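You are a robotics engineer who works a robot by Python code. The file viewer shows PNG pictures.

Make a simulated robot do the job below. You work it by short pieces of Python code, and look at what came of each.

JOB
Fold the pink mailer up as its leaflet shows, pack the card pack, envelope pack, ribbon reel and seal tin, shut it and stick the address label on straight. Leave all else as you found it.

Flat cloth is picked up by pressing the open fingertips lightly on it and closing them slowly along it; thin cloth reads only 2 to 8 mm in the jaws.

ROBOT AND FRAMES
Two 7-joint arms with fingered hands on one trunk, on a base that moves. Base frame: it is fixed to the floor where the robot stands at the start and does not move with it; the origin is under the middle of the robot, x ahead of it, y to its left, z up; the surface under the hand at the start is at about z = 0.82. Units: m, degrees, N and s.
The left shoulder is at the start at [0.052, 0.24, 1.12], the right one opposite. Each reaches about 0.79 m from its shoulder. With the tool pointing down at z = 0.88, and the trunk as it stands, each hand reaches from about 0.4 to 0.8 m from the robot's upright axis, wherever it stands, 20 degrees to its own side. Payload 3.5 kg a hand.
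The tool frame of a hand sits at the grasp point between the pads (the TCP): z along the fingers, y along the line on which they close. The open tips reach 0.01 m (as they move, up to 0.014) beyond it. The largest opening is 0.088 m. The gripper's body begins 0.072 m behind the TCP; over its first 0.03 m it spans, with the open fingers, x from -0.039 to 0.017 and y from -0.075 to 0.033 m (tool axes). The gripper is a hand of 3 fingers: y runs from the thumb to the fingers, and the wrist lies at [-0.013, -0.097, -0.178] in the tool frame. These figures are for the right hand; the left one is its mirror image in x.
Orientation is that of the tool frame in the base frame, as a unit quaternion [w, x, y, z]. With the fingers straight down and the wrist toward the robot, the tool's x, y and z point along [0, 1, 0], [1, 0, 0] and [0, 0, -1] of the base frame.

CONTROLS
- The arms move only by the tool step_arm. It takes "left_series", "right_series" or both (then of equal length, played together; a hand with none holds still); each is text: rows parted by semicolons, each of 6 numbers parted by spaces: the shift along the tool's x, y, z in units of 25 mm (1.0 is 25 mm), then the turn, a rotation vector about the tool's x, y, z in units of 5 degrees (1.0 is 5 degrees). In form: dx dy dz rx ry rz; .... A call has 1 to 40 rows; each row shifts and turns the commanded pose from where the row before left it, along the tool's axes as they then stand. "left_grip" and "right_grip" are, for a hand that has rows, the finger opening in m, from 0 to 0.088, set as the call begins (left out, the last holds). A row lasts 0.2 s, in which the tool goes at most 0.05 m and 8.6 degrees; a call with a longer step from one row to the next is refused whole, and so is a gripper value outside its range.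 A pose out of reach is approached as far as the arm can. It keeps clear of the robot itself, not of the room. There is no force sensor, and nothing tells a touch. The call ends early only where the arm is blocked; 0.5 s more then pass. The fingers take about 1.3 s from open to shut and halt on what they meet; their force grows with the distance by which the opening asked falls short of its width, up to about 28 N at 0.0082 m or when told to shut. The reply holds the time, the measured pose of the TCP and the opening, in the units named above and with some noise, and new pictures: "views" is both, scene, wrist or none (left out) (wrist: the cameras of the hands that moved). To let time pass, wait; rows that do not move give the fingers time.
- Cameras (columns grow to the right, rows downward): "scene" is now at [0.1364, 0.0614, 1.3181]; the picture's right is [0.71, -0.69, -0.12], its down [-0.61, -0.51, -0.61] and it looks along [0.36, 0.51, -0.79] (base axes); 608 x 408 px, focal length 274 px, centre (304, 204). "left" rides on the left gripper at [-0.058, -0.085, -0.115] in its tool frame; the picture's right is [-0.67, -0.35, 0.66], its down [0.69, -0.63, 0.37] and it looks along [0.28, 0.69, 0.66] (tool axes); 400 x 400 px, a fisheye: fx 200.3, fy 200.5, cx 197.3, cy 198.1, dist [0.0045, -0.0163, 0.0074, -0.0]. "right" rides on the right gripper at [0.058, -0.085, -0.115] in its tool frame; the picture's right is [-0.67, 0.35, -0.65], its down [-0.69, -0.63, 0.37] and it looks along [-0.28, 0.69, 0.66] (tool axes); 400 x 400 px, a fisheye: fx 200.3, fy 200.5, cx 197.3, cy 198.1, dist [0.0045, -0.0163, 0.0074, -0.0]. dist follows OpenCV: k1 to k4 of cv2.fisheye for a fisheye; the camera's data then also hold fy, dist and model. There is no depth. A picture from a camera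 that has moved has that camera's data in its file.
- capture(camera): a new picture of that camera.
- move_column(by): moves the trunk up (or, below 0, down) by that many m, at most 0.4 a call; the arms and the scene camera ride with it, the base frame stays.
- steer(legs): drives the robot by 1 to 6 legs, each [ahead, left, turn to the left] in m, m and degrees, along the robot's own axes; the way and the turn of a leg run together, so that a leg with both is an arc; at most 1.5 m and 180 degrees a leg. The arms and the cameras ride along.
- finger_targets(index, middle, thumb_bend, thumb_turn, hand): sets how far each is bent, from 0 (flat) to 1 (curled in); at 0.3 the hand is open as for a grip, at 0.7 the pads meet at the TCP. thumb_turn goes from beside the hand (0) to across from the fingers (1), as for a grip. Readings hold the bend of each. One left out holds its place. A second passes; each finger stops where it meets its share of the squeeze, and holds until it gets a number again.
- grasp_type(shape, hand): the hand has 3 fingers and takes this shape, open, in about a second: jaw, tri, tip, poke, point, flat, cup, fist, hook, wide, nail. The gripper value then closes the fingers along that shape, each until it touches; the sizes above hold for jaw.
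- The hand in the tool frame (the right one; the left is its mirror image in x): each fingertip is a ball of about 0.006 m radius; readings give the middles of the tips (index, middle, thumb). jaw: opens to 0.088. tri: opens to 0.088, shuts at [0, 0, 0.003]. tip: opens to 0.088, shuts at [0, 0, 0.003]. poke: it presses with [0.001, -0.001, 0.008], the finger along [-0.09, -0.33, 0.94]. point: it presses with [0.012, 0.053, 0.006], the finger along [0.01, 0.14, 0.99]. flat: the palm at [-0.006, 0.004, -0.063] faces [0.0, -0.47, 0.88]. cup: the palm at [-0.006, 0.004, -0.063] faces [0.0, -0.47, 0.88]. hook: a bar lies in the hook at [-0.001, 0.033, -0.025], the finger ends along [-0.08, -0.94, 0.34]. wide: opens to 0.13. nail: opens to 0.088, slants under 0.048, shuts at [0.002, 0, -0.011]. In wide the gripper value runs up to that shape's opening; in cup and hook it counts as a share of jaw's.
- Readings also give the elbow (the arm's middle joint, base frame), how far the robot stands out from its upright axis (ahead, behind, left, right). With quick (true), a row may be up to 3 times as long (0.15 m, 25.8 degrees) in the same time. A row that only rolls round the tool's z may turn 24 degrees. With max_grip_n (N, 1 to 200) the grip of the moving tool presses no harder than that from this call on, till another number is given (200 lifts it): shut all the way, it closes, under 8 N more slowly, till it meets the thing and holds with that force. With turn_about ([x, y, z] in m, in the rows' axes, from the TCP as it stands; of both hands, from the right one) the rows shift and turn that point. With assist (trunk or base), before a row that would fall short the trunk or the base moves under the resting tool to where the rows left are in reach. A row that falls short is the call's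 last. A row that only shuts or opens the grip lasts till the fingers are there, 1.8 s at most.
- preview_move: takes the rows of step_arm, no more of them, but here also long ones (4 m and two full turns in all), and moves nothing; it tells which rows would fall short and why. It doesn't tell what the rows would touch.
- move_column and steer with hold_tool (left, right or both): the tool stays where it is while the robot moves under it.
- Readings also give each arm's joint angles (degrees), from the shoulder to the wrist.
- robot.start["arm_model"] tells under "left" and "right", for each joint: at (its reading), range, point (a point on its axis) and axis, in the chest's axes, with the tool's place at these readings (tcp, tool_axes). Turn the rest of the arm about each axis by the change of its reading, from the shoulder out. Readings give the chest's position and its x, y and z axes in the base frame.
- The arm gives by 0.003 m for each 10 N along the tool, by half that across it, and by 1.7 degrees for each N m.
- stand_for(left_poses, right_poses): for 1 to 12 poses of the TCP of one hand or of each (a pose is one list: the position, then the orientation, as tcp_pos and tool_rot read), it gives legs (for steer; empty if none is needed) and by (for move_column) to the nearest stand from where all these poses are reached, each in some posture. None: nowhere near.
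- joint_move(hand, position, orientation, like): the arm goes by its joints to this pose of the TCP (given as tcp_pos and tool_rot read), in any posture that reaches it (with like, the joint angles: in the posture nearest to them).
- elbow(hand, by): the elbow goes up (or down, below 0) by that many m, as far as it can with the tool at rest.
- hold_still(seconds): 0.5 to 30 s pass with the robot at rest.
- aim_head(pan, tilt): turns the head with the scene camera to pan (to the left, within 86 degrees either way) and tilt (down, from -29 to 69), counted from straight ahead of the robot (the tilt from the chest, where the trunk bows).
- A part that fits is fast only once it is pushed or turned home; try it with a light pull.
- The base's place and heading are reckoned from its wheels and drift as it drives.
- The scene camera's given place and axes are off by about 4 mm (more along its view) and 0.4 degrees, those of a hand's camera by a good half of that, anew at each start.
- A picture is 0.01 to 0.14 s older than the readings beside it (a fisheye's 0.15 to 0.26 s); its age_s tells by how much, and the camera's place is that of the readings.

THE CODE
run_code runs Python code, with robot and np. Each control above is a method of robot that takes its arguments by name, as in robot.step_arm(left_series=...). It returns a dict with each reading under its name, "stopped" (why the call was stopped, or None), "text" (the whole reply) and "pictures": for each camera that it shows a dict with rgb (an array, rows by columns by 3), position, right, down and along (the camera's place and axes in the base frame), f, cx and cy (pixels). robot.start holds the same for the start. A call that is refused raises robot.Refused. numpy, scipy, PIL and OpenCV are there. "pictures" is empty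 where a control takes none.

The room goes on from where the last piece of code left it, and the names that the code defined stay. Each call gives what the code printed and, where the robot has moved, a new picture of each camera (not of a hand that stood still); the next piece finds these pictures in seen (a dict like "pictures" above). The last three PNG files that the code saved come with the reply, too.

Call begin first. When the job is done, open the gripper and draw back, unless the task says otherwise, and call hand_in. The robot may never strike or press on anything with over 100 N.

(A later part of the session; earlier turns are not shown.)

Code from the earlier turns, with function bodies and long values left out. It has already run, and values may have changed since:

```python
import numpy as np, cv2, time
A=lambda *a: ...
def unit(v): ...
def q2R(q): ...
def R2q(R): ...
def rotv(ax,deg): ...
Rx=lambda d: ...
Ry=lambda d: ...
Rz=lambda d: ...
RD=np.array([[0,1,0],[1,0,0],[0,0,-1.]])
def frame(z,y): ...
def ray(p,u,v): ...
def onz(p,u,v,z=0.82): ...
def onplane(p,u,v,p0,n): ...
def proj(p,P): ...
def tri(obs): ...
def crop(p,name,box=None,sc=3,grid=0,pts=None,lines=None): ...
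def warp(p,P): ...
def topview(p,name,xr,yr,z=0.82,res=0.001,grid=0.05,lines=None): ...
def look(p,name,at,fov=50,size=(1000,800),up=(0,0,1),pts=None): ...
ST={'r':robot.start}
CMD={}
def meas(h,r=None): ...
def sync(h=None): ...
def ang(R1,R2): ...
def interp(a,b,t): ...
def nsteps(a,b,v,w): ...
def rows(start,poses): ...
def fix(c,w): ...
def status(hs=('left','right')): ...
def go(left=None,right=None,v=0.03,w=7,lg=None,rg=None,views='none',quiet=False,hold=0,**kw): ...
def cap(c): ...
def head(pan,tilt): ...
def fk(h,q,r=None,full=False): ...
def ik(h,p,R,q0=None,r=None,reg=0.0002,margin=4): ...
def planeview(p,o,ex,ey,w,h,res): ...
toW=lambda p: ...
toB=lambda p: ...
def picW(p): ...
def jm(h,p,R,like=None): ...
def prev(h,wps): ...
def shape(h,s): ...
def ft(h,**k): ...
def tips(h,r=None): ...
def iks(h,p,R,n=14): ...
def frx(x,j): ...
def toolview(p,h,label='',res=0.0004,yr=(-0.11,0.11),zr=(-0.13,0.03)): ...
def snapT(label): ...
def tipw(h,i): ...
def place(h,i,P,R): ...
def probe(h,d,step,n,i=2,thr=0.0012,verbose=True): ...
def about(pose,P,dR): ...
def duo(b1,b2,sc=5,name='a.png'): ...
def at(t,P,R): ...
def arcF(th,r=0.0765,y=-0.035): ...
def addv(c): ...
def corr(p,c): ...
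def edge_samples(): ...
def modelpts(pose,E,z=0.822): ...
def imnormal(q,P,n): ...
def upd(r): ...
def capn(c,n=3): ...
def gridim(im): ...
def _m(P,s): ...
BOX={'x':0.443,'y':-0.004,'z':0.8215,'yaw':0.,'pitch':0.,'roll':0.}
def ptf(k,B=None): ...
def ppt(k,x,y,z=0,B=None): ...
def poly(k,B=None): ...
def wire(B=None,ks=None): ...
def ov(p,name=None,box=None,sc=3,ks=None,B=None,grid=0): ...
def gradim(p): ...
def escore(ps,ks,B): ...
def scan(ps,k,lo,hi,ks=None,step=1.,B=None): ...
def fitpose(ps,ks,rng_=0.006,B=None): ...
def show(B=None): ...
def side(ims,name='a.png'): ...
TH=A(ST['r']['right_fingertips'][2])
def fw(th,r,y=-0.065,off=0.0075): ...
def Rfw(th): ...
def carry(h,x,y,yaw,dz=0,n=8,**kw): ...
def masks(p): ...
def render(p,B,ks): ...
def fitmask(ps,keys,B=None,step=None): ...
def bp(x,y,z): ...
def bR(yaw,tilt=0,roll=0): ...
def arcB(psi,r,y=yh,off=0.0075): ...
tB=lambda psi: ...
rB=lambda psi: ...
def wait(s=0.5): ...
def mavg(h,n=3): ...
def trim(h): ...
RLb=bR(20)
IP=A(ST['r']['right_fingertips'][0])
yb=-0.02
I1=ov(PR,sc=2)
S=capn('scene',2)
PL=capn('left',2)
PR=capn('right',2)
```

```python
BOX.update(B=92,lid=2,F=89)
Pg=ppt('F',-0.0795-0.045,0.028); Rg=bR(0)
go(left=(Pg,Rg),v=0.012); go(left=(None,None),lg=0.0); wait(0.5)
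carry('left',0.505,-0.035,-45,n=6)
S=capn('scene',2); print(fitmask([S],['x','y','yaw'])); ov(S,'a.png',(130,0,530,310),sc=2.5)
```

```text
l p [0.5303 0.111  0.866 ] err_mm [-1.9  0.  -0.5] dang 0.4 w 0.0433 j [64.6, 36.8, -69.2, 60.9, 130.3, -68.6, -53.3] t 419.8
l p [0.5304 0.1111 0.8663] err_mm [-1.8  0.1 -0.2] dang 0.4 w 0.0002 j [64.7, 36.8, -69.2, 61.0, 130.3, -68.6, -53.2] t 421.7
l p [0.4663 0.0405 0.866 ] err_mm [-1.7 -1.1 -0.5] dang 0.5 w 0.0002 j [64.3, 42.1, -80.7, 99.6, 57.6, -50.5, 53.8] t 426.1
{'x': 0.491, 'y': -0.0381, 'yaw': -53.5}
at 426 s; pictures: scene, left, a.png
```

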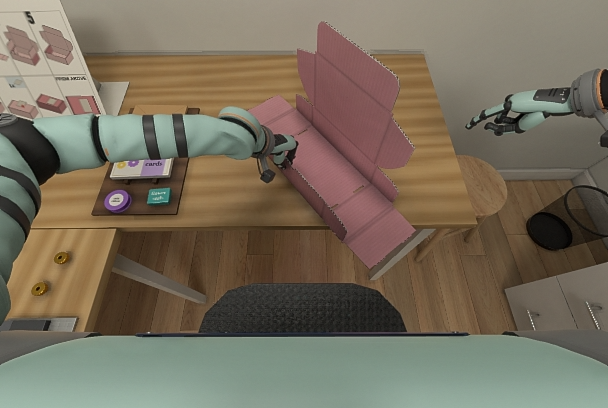

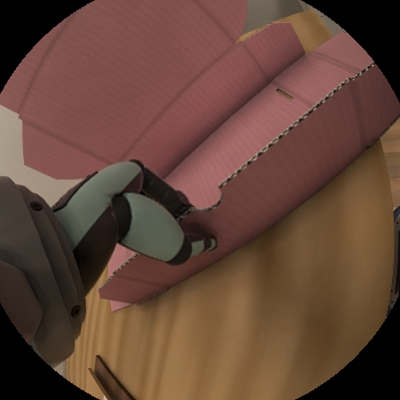

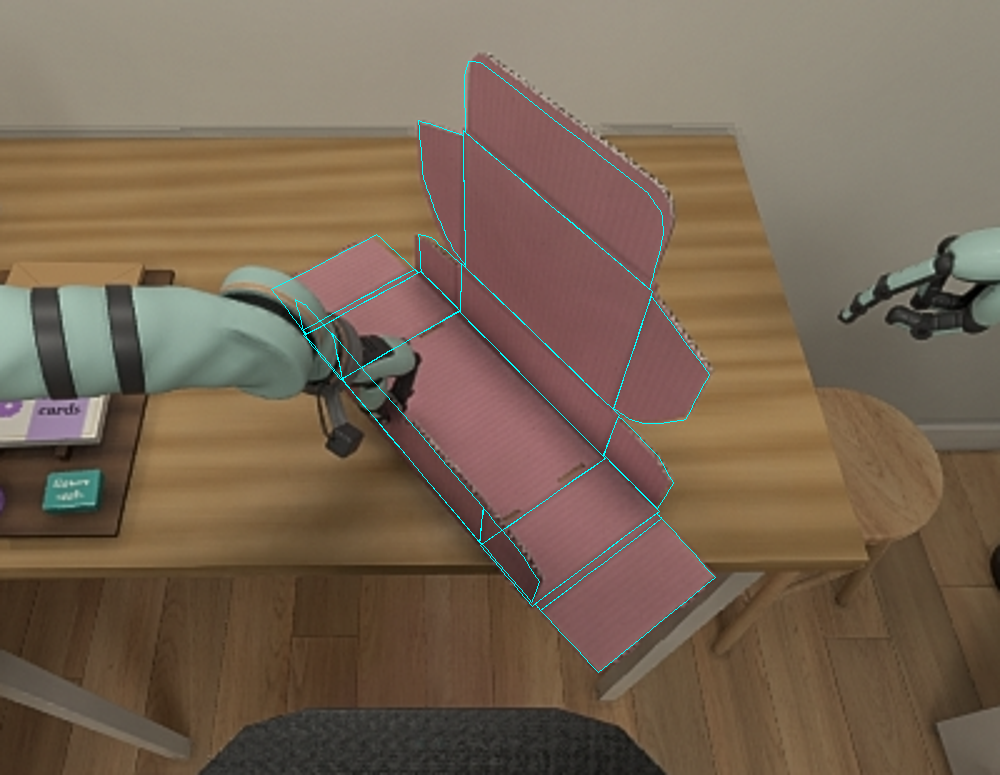

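```python
carry('left',0.45,-0.03,-2,n=6)
S=capn('scene',2); print(fitmask([S],['x','y','yaw']))
carry('left',BOX['x']+0.004,BOX['y'],0,n=2)
go(left=(None,None),lg=0.04); wait(0.5)
go(left=(CMD['left'][0]+A(0,0,0.06),None),v=0.015)
go(left=(A(0.42,0.20,0.97),Rz(-50)@RD),right=(A(0.42,-0.28,0.97),Rz(60)@RD))
def look3(n=2):
    global S,PL,PR
    S=capn('scene',n); PL=capn('left',n); PR=capn('right',n); return [S,PL,PR]
print(fitmask(look3(),['x','y','yaw','B','lid','F'],step=0.5))
side([ov(PL,sc=2.3),ov(PR,sc=2.3)])
```

```text
l p [0.3731 0.0014 0.8651] err_mm [-0.3 -0.2 -1.4] dang 0.3 w 0.0002 j [46.3, 20.1, -70.7, 111.4, 53.9, -126.9, 135.1] t 430.1
{'x': 0.4529, 'y': -0.0266, 'yaw': -0.5}
l p [0.3751 0.0006 0.8666] err_mm [-2.1 -0.4  0.1] dang 0.3 w 0.0002 j [46.5, 19.8, -70.4, 110.6, 54.0, -126.9, 135.0] t 430.9
l p [0.3749 0.0007 0.8667] err_mm [-2.2 -0.2  0.2] dang 0.3 w 0.0398 j [46.5, 19.8, -70.4, 110.6, 54.0, -127.0, 135.1] t 432.5
l p [0.3758 0.0001 0.9256] err_mm [-1.3 -0.9 -0.9] dang 0.2 w 0.0398 j [46.2, 17.2, -61.4, 116.8, 66.9, -144.7, 140.0] t 434.1
l p [0.4184 0.1966 0.9689] err_mm [-1.6 -3.4 -1.1] dang 0.5 w 0.0398 j [44.2, 72.5, -49.3, 122.3, 86.3, -58.6, 24.7] t 437.1
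r p [ 0.4202 -0.2817  0.971 ] err_mm [ 0.2 -1.7  1. ] dang 0.3 w 0.0805 j [21.8, 66.1, -16.8, 111.1, 109.7, -78.3, -7.2] t 437.1
{'x': 0.4498, 'y': -0.0265, 'yaw': 1.2, 'B': 89.5, 'lid': 1.2, 'F': 93.6}
at 437 s; pictures: scene, right, left, a.png
```

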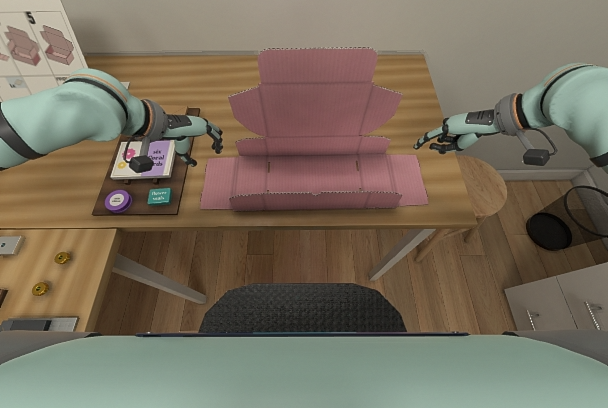

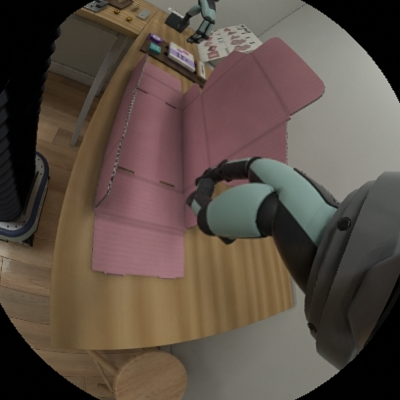

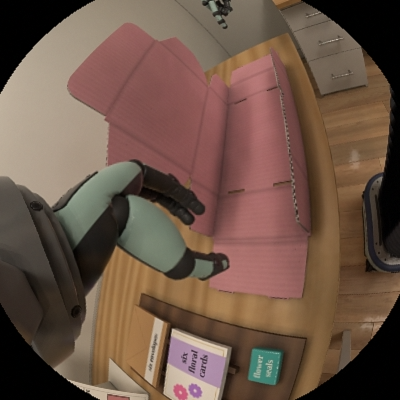

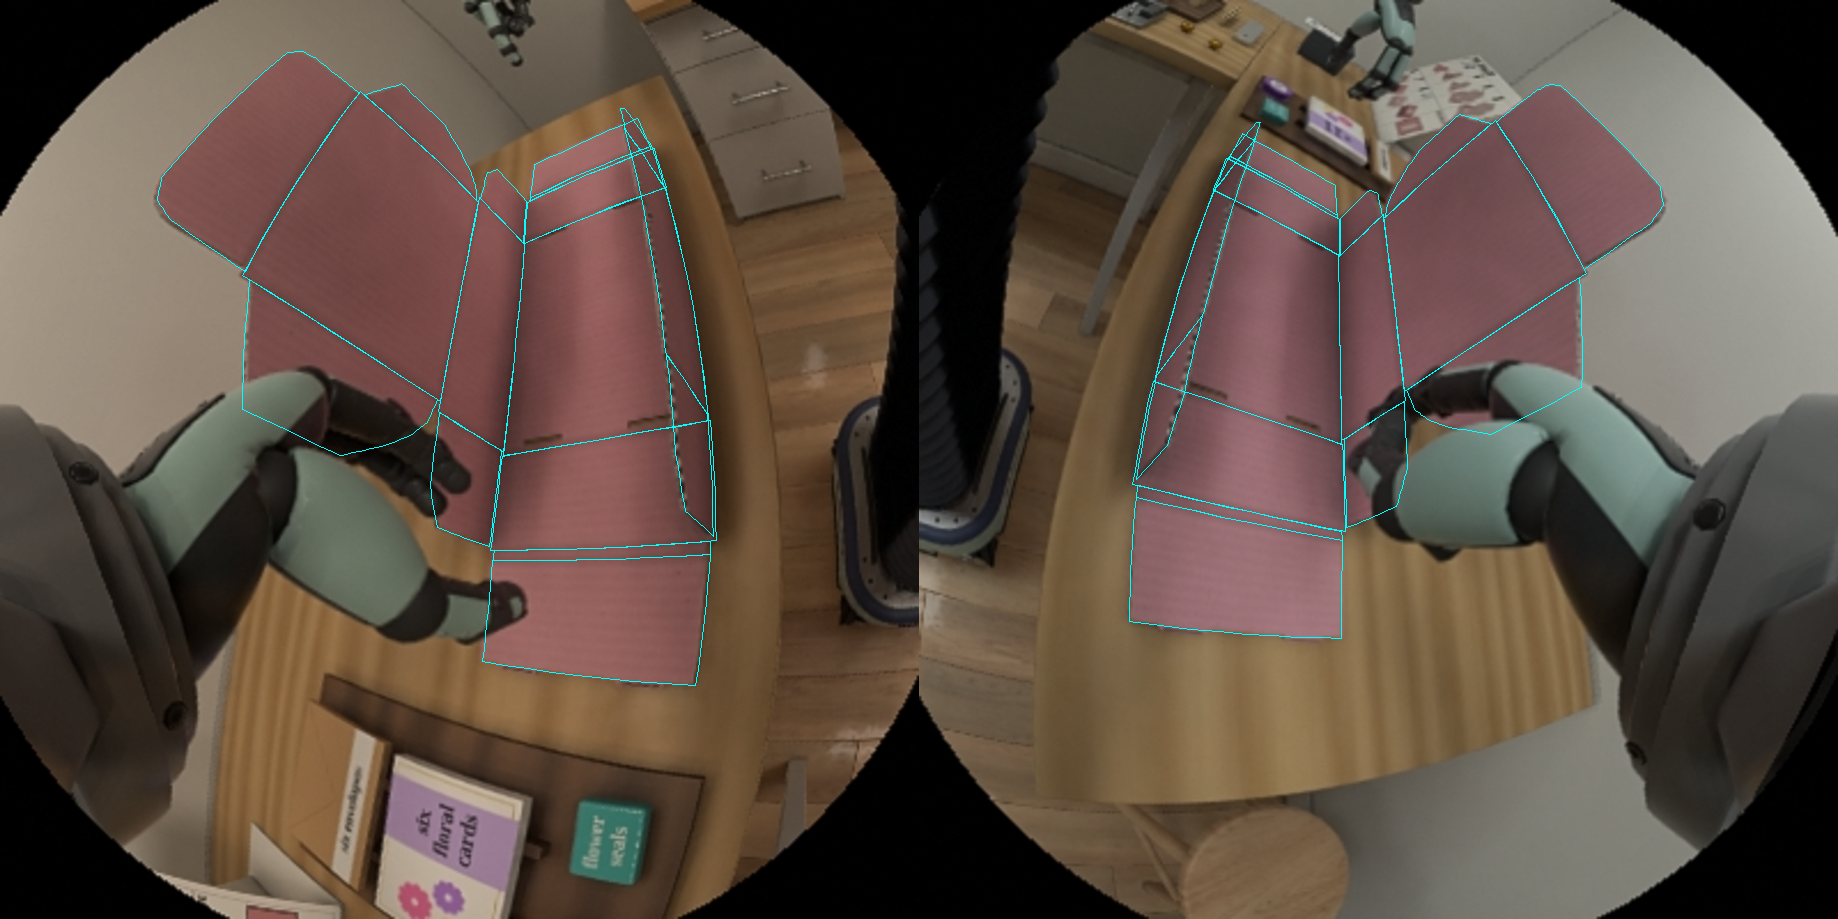

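```python
BOX['F']=92
def holdbase(h,x,y,g=0.05,yaw=70,press=0.0065):
    s=1 if h=='left' else -1; R=bR(-s*yaw)
    go(**{h:[(bp(x,y+s*0.02,0.125),R),(bp(x,y,0.10),R),(bp(x,y,0.018),R)]},v=0.02,quiet=True,**{h[0]+'g':g})
    trim(h); go(**{h:(bp(x,y,press),R)},v=0.003)
def earpt(sx,s,phi,r=0.062,z=0.025):
    t=np.radians(phi); return bp(sx*0.0795-sx*np.sin(t)*r+0.0075*sx*np.cos(t), s*0.1176+s*np.cos(t)*r+0.0075*s*np.sin(t), z)
holdbase('left',0.0,0.03)
IP=A(0.0122,0.052,0.0002)
Re=bR(85,15)
go(right=[at(IP,earpt(-1,-1,-15,0.066,0.11),Re),at(IP,earpt(-1,-1,-15,0.066),Re)],v=0.02,quiet=True); trim('right')
go(right=[at(IP,earpt(-1,-1,t),Re) for t in np.arange(-7.5,91,7.5)],v=0.008); print(tips('right')[0],earpt(-1,-1,90))
BOX['eFR']=90; print(fitmask(look3(),['x','y','yaw'],step=0.3))
side([ov(PL,sc=2.3),ov(PR,sc=2.3)])
```

```text
trim left [-0.5 -2.  -1.9] 0.3
l p [0.4488 0.0054 0.832 ] err_mm [-0.4  2.   4. ] dang 0.3 w 0.0485 j [50.8, 31.2, -64.0, 88.2, 75.4, -54.3, 5.5] t 443.0
trim right [1.6 0.5 1.6] 0.33
r p [ 0.4437 -0.2044  0.831 ] err_mm [-0.1 -1.4 -2.2] dang 0.1 w 0.0 j [25.2, 39.1, -22.3, 79.2, 119.3, -85.5, -53.9] t 453.0
[ 0.4347 -0.1526  0.845 ] [ 0.4349 -0.152   0.8465]
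{'x': 0.4505, 'y': -0.0254, 'yaw': 1.6}
at 453 s; pictures: scene, right, left, a.png
```

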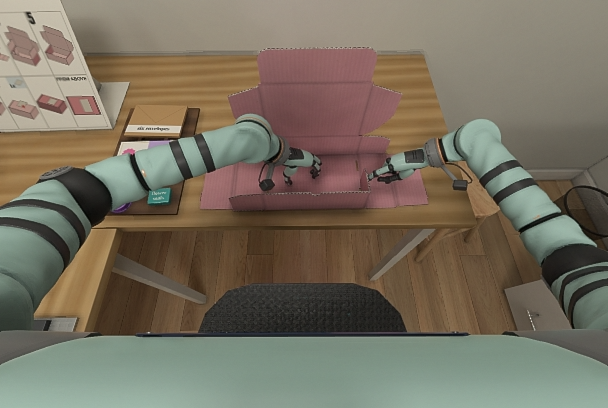

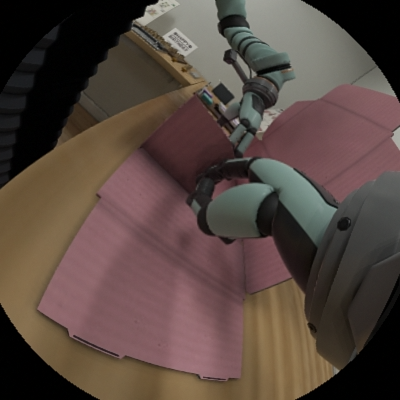

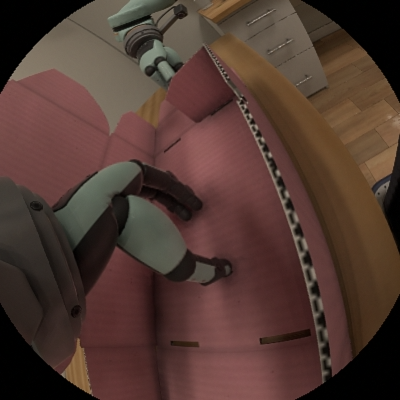

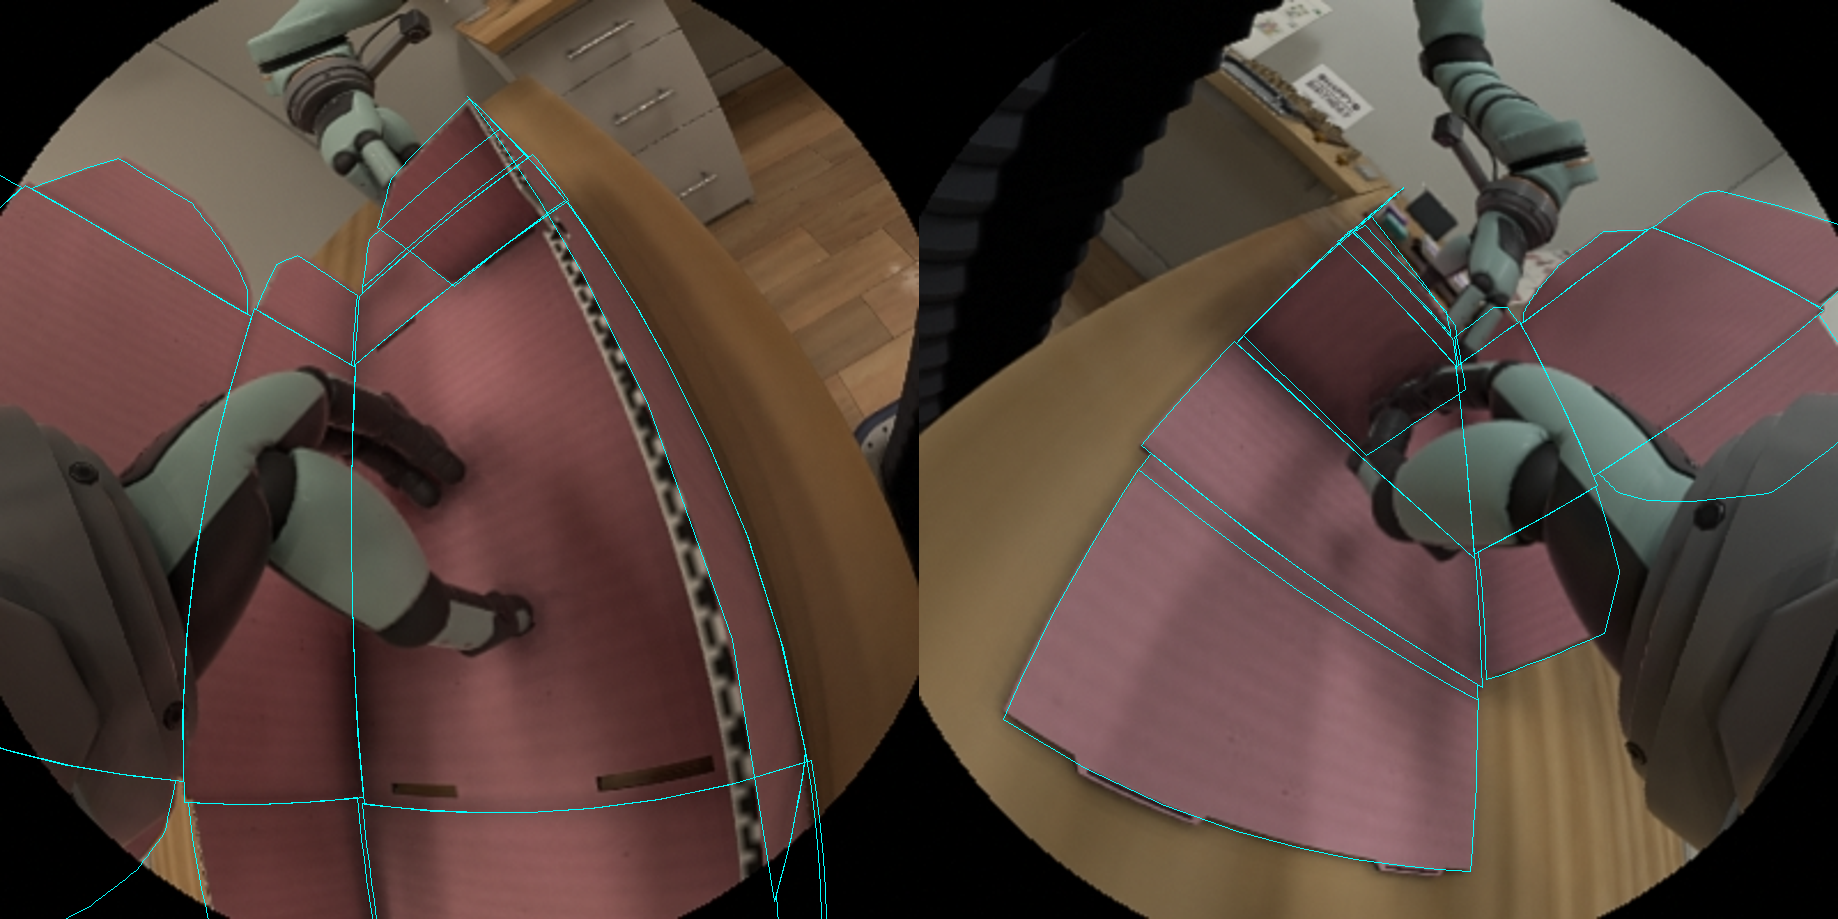

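```python
go(right=[at(IP,earpt(-1,-1,t),Re) for t in np.arange(98,129,7.5)],v=0.008); print(tips('right')[0],earpt(-1,-1,128))
PL=capn('left',2); print(scan([PL],'eFR',110,145)); I1=ov(PL,None,(120,20,320,220),sc=4,ks=['eFR','F'])
go(right=[at(IP,earpt(-1,-1,t),Re) for t in np.arange(120,64,-8)],v=0.01)
look3(); print(scan([PL,S],'eFR',60,120))
side([I1,ov(PL,None,(120,20,320,220),sc=4,ks=['eFR','F'])])
```

```text
r p [ 0.4358 -0.1637  0.8336] err_mm [ 0.1 -1.3  0.4] dang 0.1 w 0.0807 j [24.5, 35.7, -23.6, 83.9, 113.2, -82.7, -49.3] t 455.5
[ 0.4277 -0.1115  0.8469] [ 0.4269 -0.1114  0.8465]
(129.0, np.float64(0.627), 0.408)
r p [ 0.441  -0.2209  0.8317] err_mm [ 0.4 -0.1 -1.5] dang 0.1 w 0.0807 j [24.1, 39.9, -20.3, 78.5, 120.7, -87.7, -55.0] t 457.3
(83.0, np.float64(0.511), 0.417)
at 457 s; pictures: scene, right, a.png
```

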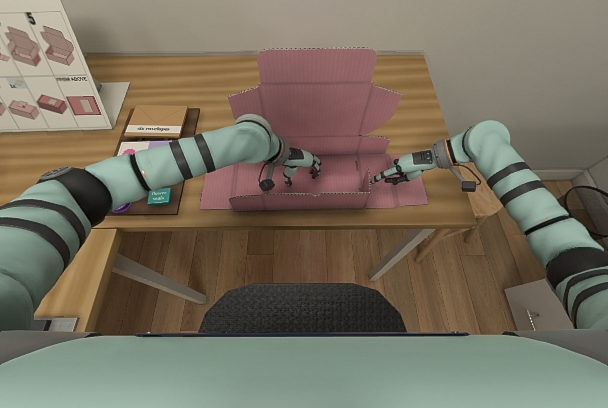

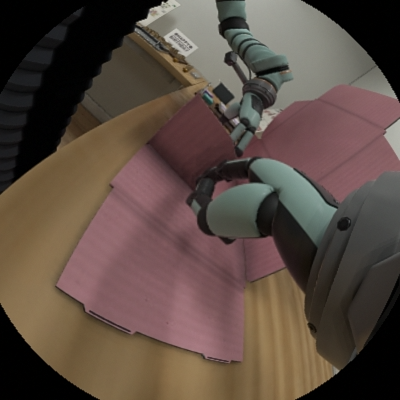

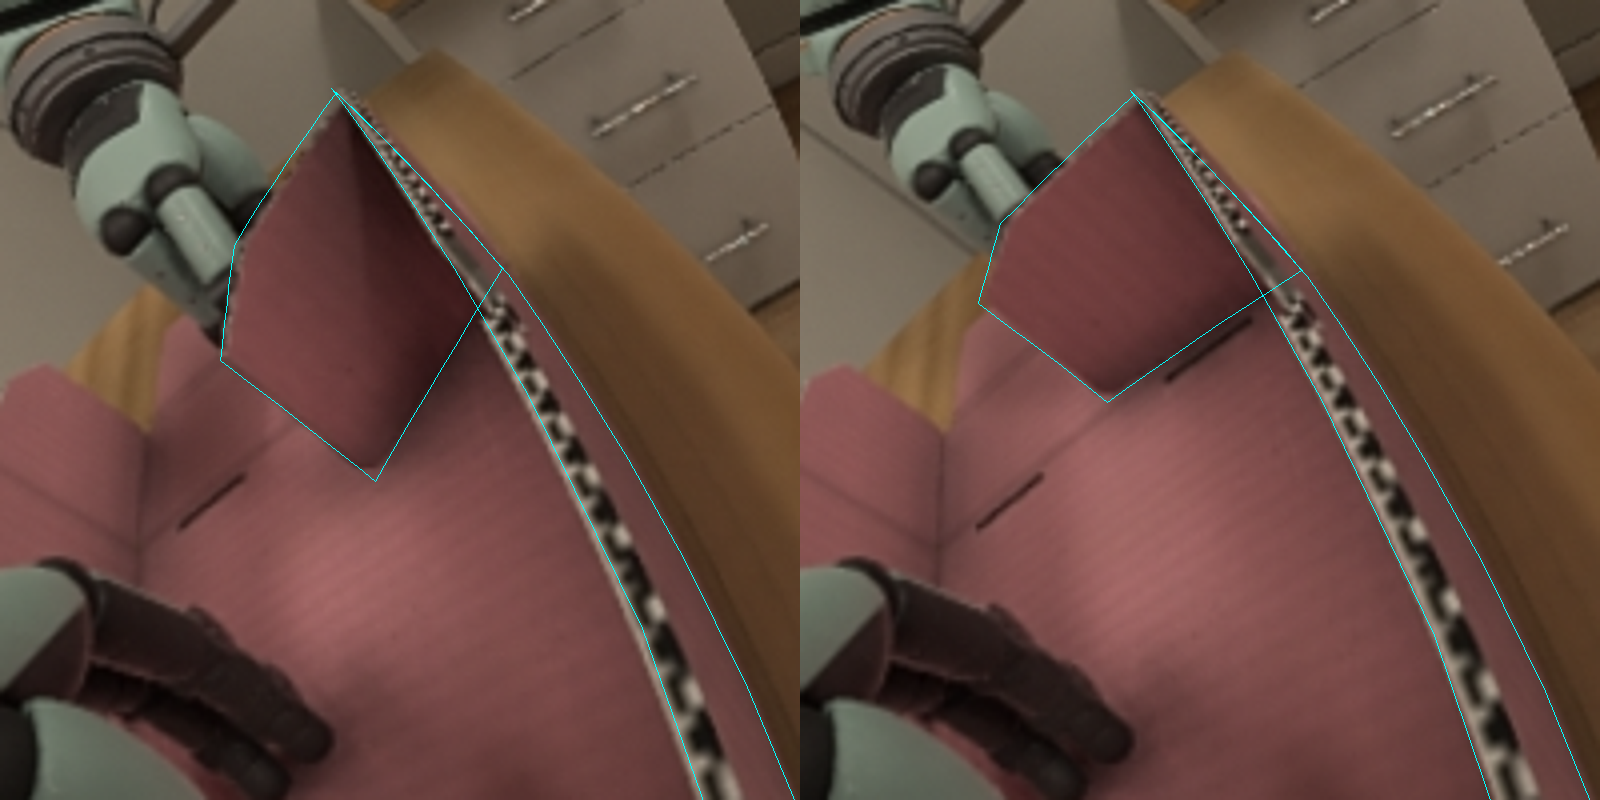

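```python
go(right=[at(IP,earpt(-1,-1,t),Re) for t in list(np.arange(76,141,8))+list(np.arange(132,70,-8))],v=0.009)
look3(); print(scan([PL,S],'eFR',70,120))
I1=ov(PL,None,(120,20,320,220),sc=4,ks=['eFR','F'])
# around to behind the back ear
go(right=[at(IP,bp(0.0,-0.215,0.04),Re),at(IP,bp(0.085,-0.225,0.03),Re),at(IP,bp(0.103,-0.21,0.025),Re),at(IP,earpt(1,-1,-12,0.064),Re)],v=0.015)
RB=lambda t: bR(85-15*np.clip((t-30)/80,0,1),15)
go(right=[at(IP,earpt(1,-1,t),RB(t)) for t in np.arange(-4,93,8)],v=0.008); print(tips('right')[0],earpt(1,-1,92))
BOX['eBR']=92; print(fitmask(look3(),['x','y','yaw','B','lid'],step=0.3))
side([I1,ov(PL,None,(60,20,320,220),sc=4)])
```

```text
r p [ 0.442  -0.2184  0.8315] err_mm [-0.2 -1.7 -1.7] dang 0.1 w 0.0807 j [24.4, 39.9, -21.0, 78.6, 120.6, -87.1, -54.9] t 461.2
(89.0, np.float64(0.546), 0.41)
r p [ 0.5391 -0.2975  0.8399] err_mm [-25.5 -45.5   6.7] dang 0.1 w 0.0807 j [59.5, 31.3, -23.1, 6.9, 131.7, -106.3, -83.3] t 464.1
r p [ 0.4436 -0.2452  0.8379] err_mm [-26.5 -45.7   4.7] dang 0.3 w 0.0807 j [19.2, 42.8, -16.8, 83.8, 116.4, -79.4, -50.4] t 469.8
[ 0.4448 -0.192   0.8523] [ 0.4713 -0.1478  0.8465]
{'x': 0.4501, 'y': -0.0255, 'yaw': 1.6, 'B': 90.6, 'lid': -0.3}
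at 470 s; pictures: scene, right, a.png
```

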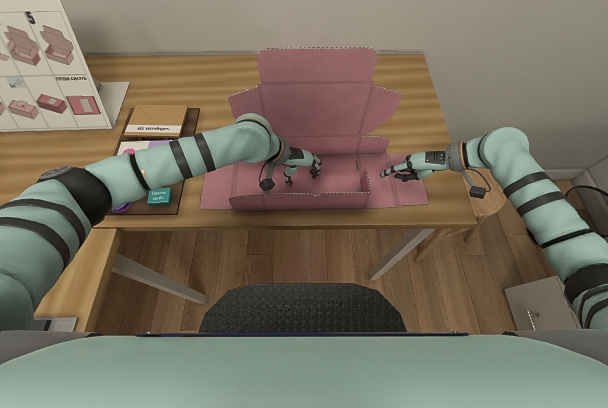

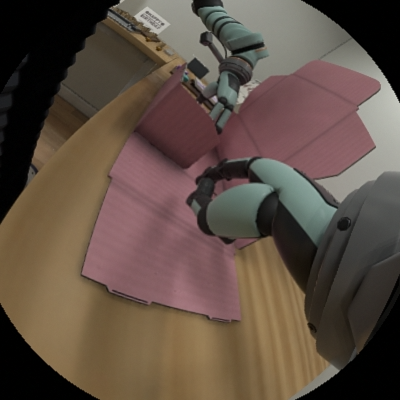

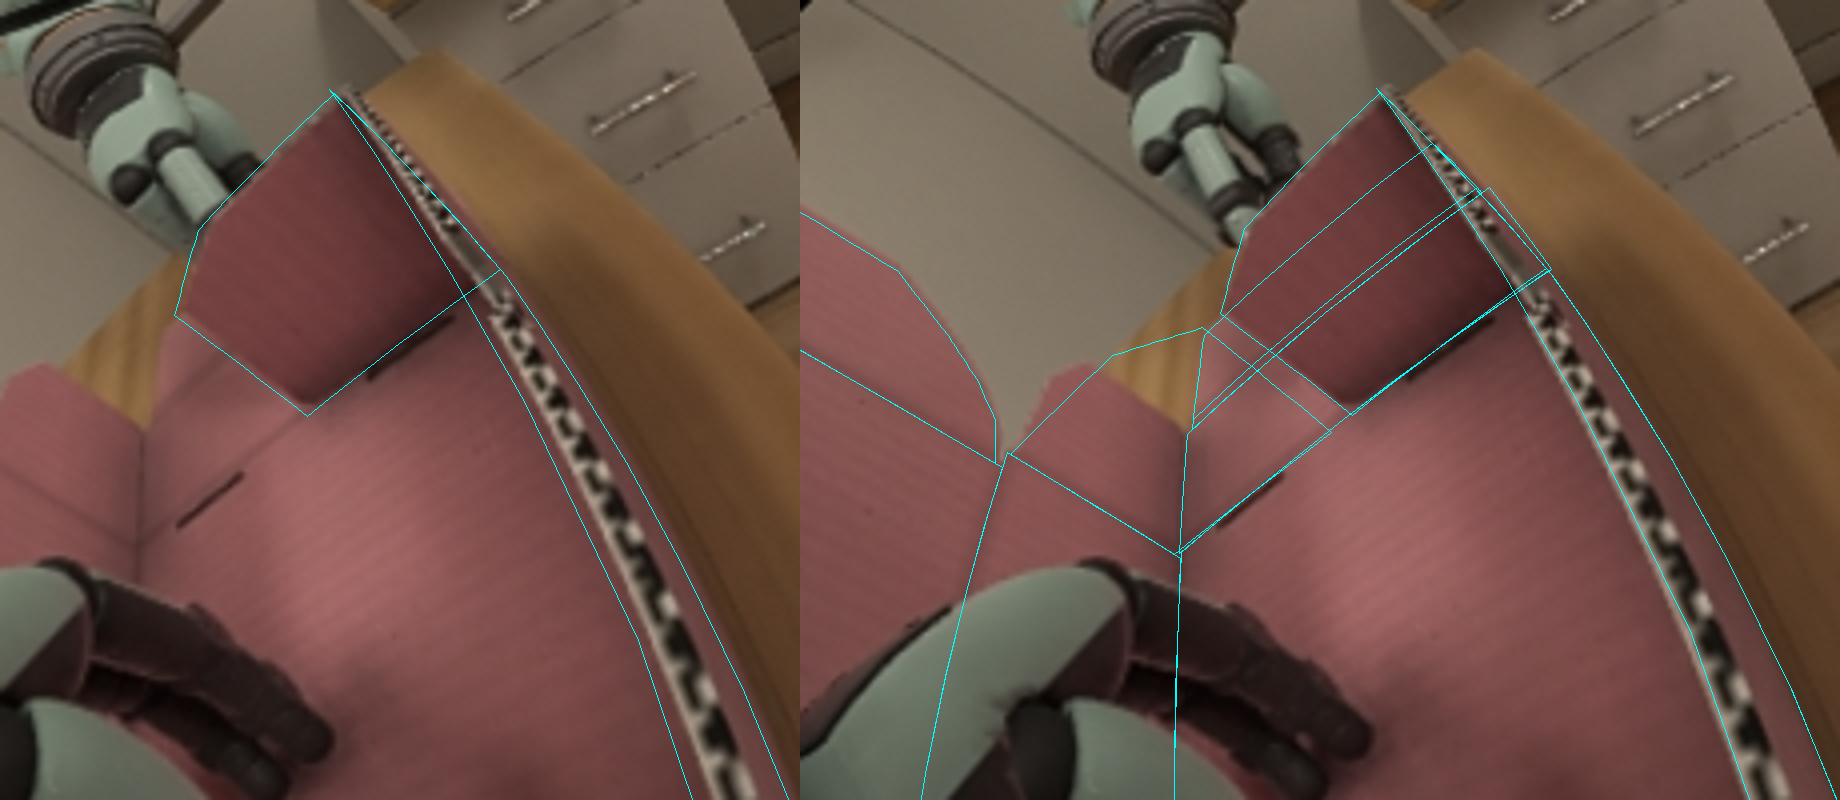

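```python
BOX['eBR']=0
_go=go
class Short(Exception): pass
def extra(r): return [l for l in r['text'].split('\n') if not l.startswith(('left_','right_','chest','stands','head','robot x','trunk travel','clock'))]
def go(*a,**k):
    r=_go(*a,**k); e=extra(r)
    if e: print('NOTE',e)
    for h in('left','right'):
        if k.get(h) is not None and (ST.get('fail') or np.linalg.norm(meas(h)[0]-CMD[h][0])>0.014):
            sync(h); raise Short(h)
    return r
sync('right'); CMD['right']=(CMD['right'][0],RB(92))
def chk(h,poses,q0=None,lab=''):
    q=np.array(ST['r'][h+'_joint angles'] if q0 is None else q0,float)
    for P,R in poses:
        q,e=ik(h,P,R,q); print(lab,np.round(q),'err %.4f'%e,'wrist',np.round(P+R@A(0.013 if h=='left' else -0.013,-0.097,-0.178),2))
sv=dict(BOX); BOX.update(x=0.37,yaw=0)
chk('right',[at(IP,bp(0.103,-0.21,0.025),bR(80,10)),at(IP,earpt(1,-1,140),bR(70,15)),at(TH,bp(-0.06,-0.30,-0.012),bR(90,28)),at(TH,bp(0,-0.05,0.08),bR(90,0))])
chk('left',[(bp(0,0.03,0.007),bR(-70)),(bp(-0.0795,0.03,0.045),bR(0))])
BOX.update(sv)
prev('left',[(bp(0,0.03,0.12),None),(A(0.37,0.0,0.94),RD),(A(0.37,0.0,0.865),RD),(A(0.29,0.0,0.865),RD),(A(0.29,0.0,0.93),RD)])
```

```text
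[ 29.  43. -19.  68. 121. -90. -55.] err 0.0000 wrist [ 0.47 -0.41  1.  ]
 [ 12.  37. -23. 102.  94. -66. -34.] err 0.0000 wrist [ 0.36 -0.29  0.98]
 [  2.  47. -10.  84. 143. -98. -71.] err 0.0000 wrist [ 0.32 -0.46  0.93]
 [ 31.  28. -36. 108.  92. -95.  -7.] err 0.0000 wrist [ 0.38 -0.14  1.07]
 [ 43.  35. -65. 104.  64. -59.  18.] err 0.0000 wrist [0.35 0.1  1.01]
 [   2.    1.  -52.  123.   10. -117.   83.] err 0.0000 wrist [0.19 0.02 1.04]
every row is in reach
at 470 s; pictures: scene
```

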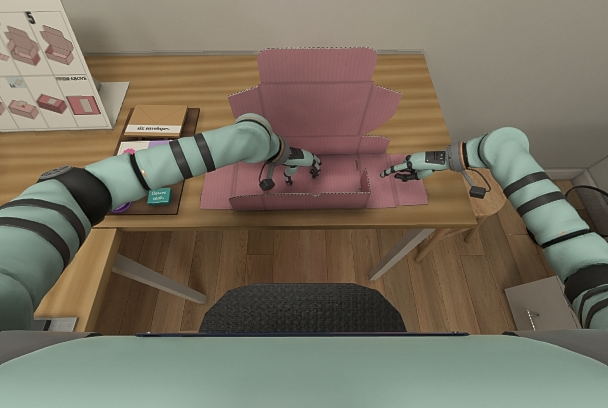

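```python
go(right=(A(0.40,-0.36,0.95),Rz(70)@Ry(-10)@RD),quiet=True); trim('right')
BOX['F']=91
go(left=[(bp(0,0.03,0.02),None),(bp(0,0.03,0.115),None),(bp(-0.0795,0.028,0.115),bR(0))],v=0.02,quiet=True); go(left=(None,None),lg=0.04,quiet=True); trim('left')
Pg=ppt('F',-0.0795-0.045,0.028); Rg=bR(0)
go(left=(Pg,Rg),v=0.012); go(left=(None,None),lg=0.0,quiet=True); wait(0.5)
carry('left',0.368,-0.025,0,n=4)
carry('left',0.371,-0.025,0,n=1)
go(left=(None,None),lg=0.035,quiet=True); wait(0.5)
go(left=(CMD['left'][0]+A(0,0,0.06),None),v=0.015)
go(left=(A(0.36,0.17,0.97),Rz(-60)@RD))
print(fitmask(look3(),['x','y','yaw','B','lid','F'],step=0.5))
side([ov(PL,sc=2.3),ov(PR,sc=2.3)])
```

```text
NOTE ["right joints allow a turn about the tool's z of: [140.0, -210.0]"]
trim right [ 0.6 -0.   1.6] 0.33
NOTE ["right joints allow a turn about the tool's z of: [140.0, -210.0]"]
NOTE ["left joints allow a turn about the tool's z of: [330.0, -10.0]"]
NOTE ["left joints allow a turn about the tool's z of: [330.0, -10.0]"]
trim left [ 0.1  1.2 -0.8] 0.16
NOTE ["left joints allow a turn about the tool's z of: [330.0, -10.0]"]
l p [0.3714 0.0013 0.8667] err_mm [0.7 1.  0.2] dang 0.4 w 0.0399 j [47.2, 21.9, -71.6, 112.9, 52.5, -122.2, 129.2] t 479.4
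NOTE ["left joints allow a turn about the tool's z of: [80.0, -40.0]"]
NOTE ["left joints allow a turn about the tool's z of: [80.0, -40.0]"]
l p [0.2908 0.0027 0.8682] err_mm [ 1.5 -0.3  1.7] dang 0.1 w 0.0 j [37.7, 20.0, -75.8, 124.2, 52.1, -137.7, 139.0] t 485.1
NOTE ["left joints allow a turn about the tool's z of: [160.0, -30.0]"]
l p [0.2911 0.003  0.8667] err_mm [-1.2 -0.   0.2] dang 0.1 w 0.0 j [38.1, 20.2, -75.7, 123.9, 52.1, -137.1, 138.6] t 485.7
NOTE ["left joints allow a turn about the tool's z of: [160.0, -30.0]"]
NOTE ["left joints allow a turn about the tool's z of: [160.0, -30.0]"]
l p [0.2927 0.0038 0.929 ] err_mm [0.4 0.8 2.5] dang 0.3 w 0.0333 j [28.5, 11.1, -61.4, 130.5, 63.0, -161.5, 137.5] t 489.1
NOTE ["left joints allow a turn about the tool's z of: [350.0, 0.0]"]
l p [0.3582 0.17   0.9713] err_mm [-1.8  0.   1.3] dang 0.0 w 0.0334 j [41.2, 73.7, -48.6, 132.2, 86.5, -59.2, 21.7] t 491.8
NOTE ["left joints allow a turn about the tool's z of: [260.0, -80.0]"]
{'x': 0.3713, 'y': -0.0203, 'yaw': 3.8, 'B': 90.3, 'lid': -0.2, 'F': 90.1}
at 492 s; pictures: scene, right, left, a.png
```

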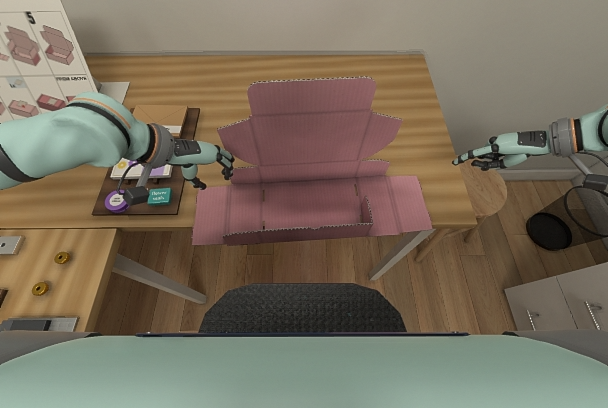

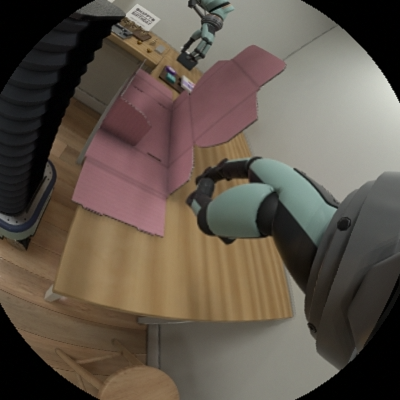

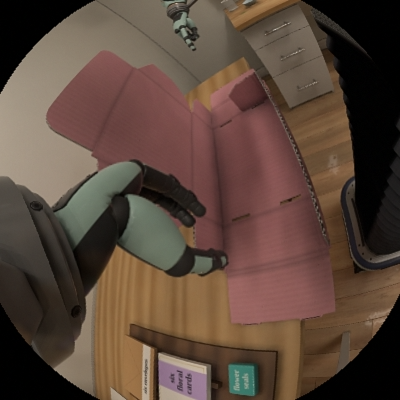

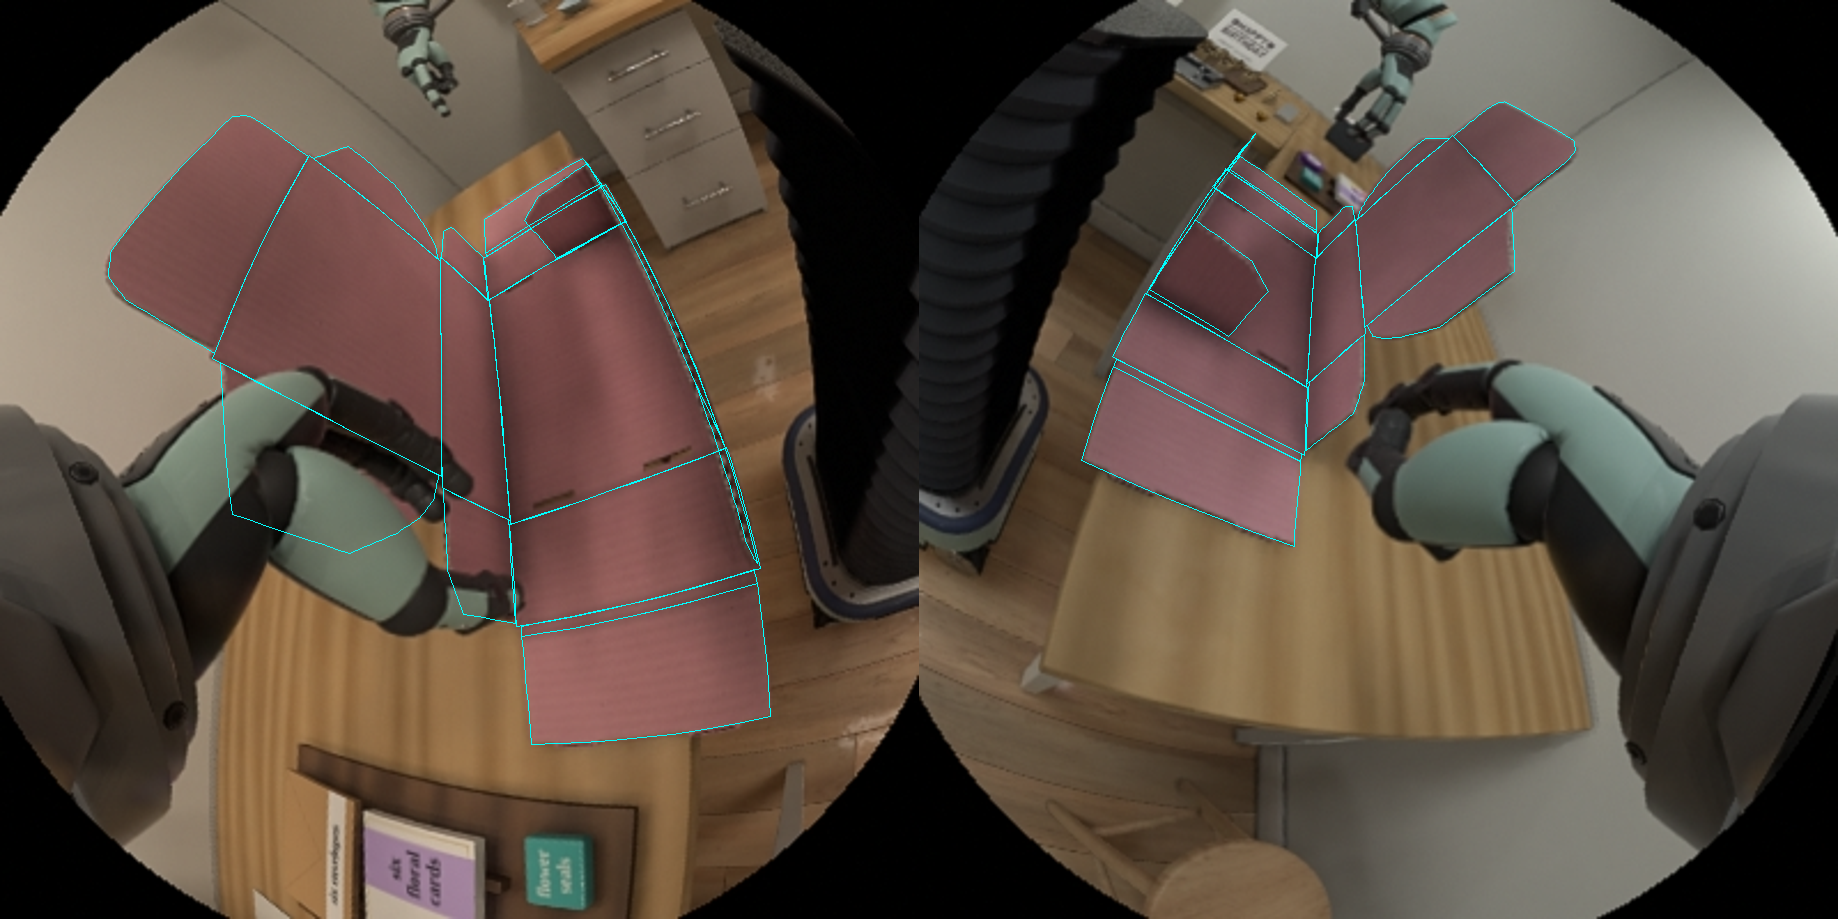

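```python
def extra(r): return [l for l in r['text'].split('\n') if not l.startswith(('left_','right_','chest','stands','head','robot x','trunk travel','clock','left joints allow','right joints allow'))]
Rq=bR(75,10)
go(right=[at(IP,bp(0.095,-0.235,0.07),Rq),at(IP,bp(0.095,-0.235,0.012),Rq)],v=0.02,quiet=True); trim('right')
go(right=at(IP,bp(0.095,-0.235,0.0042),Rq),v=0.003); print(tips('right')[0])
go(right=at(IP,bp(0.058,-0.235,0.0042),Rq),v=0.004); print(tips('right')[0])
go(right=at(IP,bp(0.066,-0.235,0.025),Rq),v=0.01,quiet=True)
BOX.update(yaw=0,x=0.365); print(fitmask(look3(),['x','y','yaw'],step=0.5))
```

```text
trim right [ 1.3  0.5 -0.7] 0.32
r p [ 0.4849 -0.3023  0.8163] err_mm [ 1.  -1.2 -0.6] dang 0.2 w 0.0807 j [30.3, 42.1, -19.0, 61.2, 121.6, -89.3, -60.8] t 496.2
[ 0.4827 -0.2481  0.8263]
r p [ 0.4457 -0.3039  0.8182] err_mm [-1.3 -0.4  1.3] dang 0.2 w 0.0807 j [22.1, 45.6, -17.4, 73.0, 121.4, -86.8, -58.1] t 498.8
[ 0.4443 -0.2515  0.8272]
{'x': 0.3652, 'y': -0.0166, 'yaw': 0.3}
at 500 s; pictures: scene, right
```

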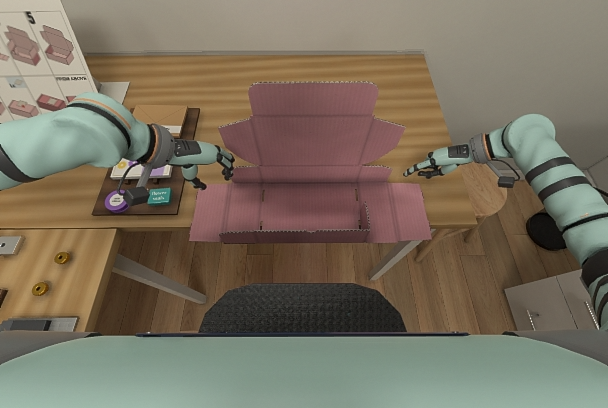

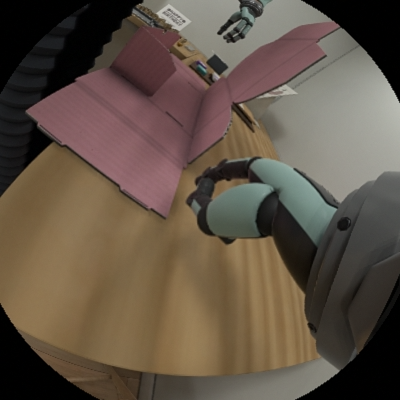

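```python
holdbase('left',0.005,0.035)
RB=lambda t: bR(85-15*np.clip((t-30)/80,0,1),15)
go(right=[at(IP,bp(0.103,-0.225,0.025),RB(0)),at(IP,earpt(1,-1,-12,0.064),RB(0))],v=0.015,quiet=True)
go(right=[at(IP,earpt(1,-1,t),RB(t)) for t in np.arange(-4,93,8)],v=0.008); print(tips('right')[0],earpt(1,-1,92))
BOX['eBR']=92; print(fitmask(look3(),['x','y','yaw','B','lid'],step=0.3))
side([ov(PL,None,(60,20,320,240),sc=4)])
```

```text
trim left [-1.1  1.   0.4] 0.33
l p [0.37   0.0164 0.8329] err_mm [ 0.1 -2.   4.9] dang 0.4 w 0.0501 j [43.5, 37.3, -65.6, 106.5, 64.7, -58.2, 18.1] t 504.8
r p [ 0.3799 -0.1913  0.8328] err_mm [-0.7 -0.2 -0.4] dang 0.3 w 0.0807 j [8.7, 42.2, -19.1, 102.1, 104.1, -70.1, -41.4] t 512.9
[ 0.383  -0.14    0.8461] [ 0.3831 -0.1395  0.8465]
{'x': 0.3697, 'y': -0.0143, 'yaw': -0.5, 'B': 94.4, 'lid': -2.0}
at 513 s; pictures: scene, right, left, a.png
```

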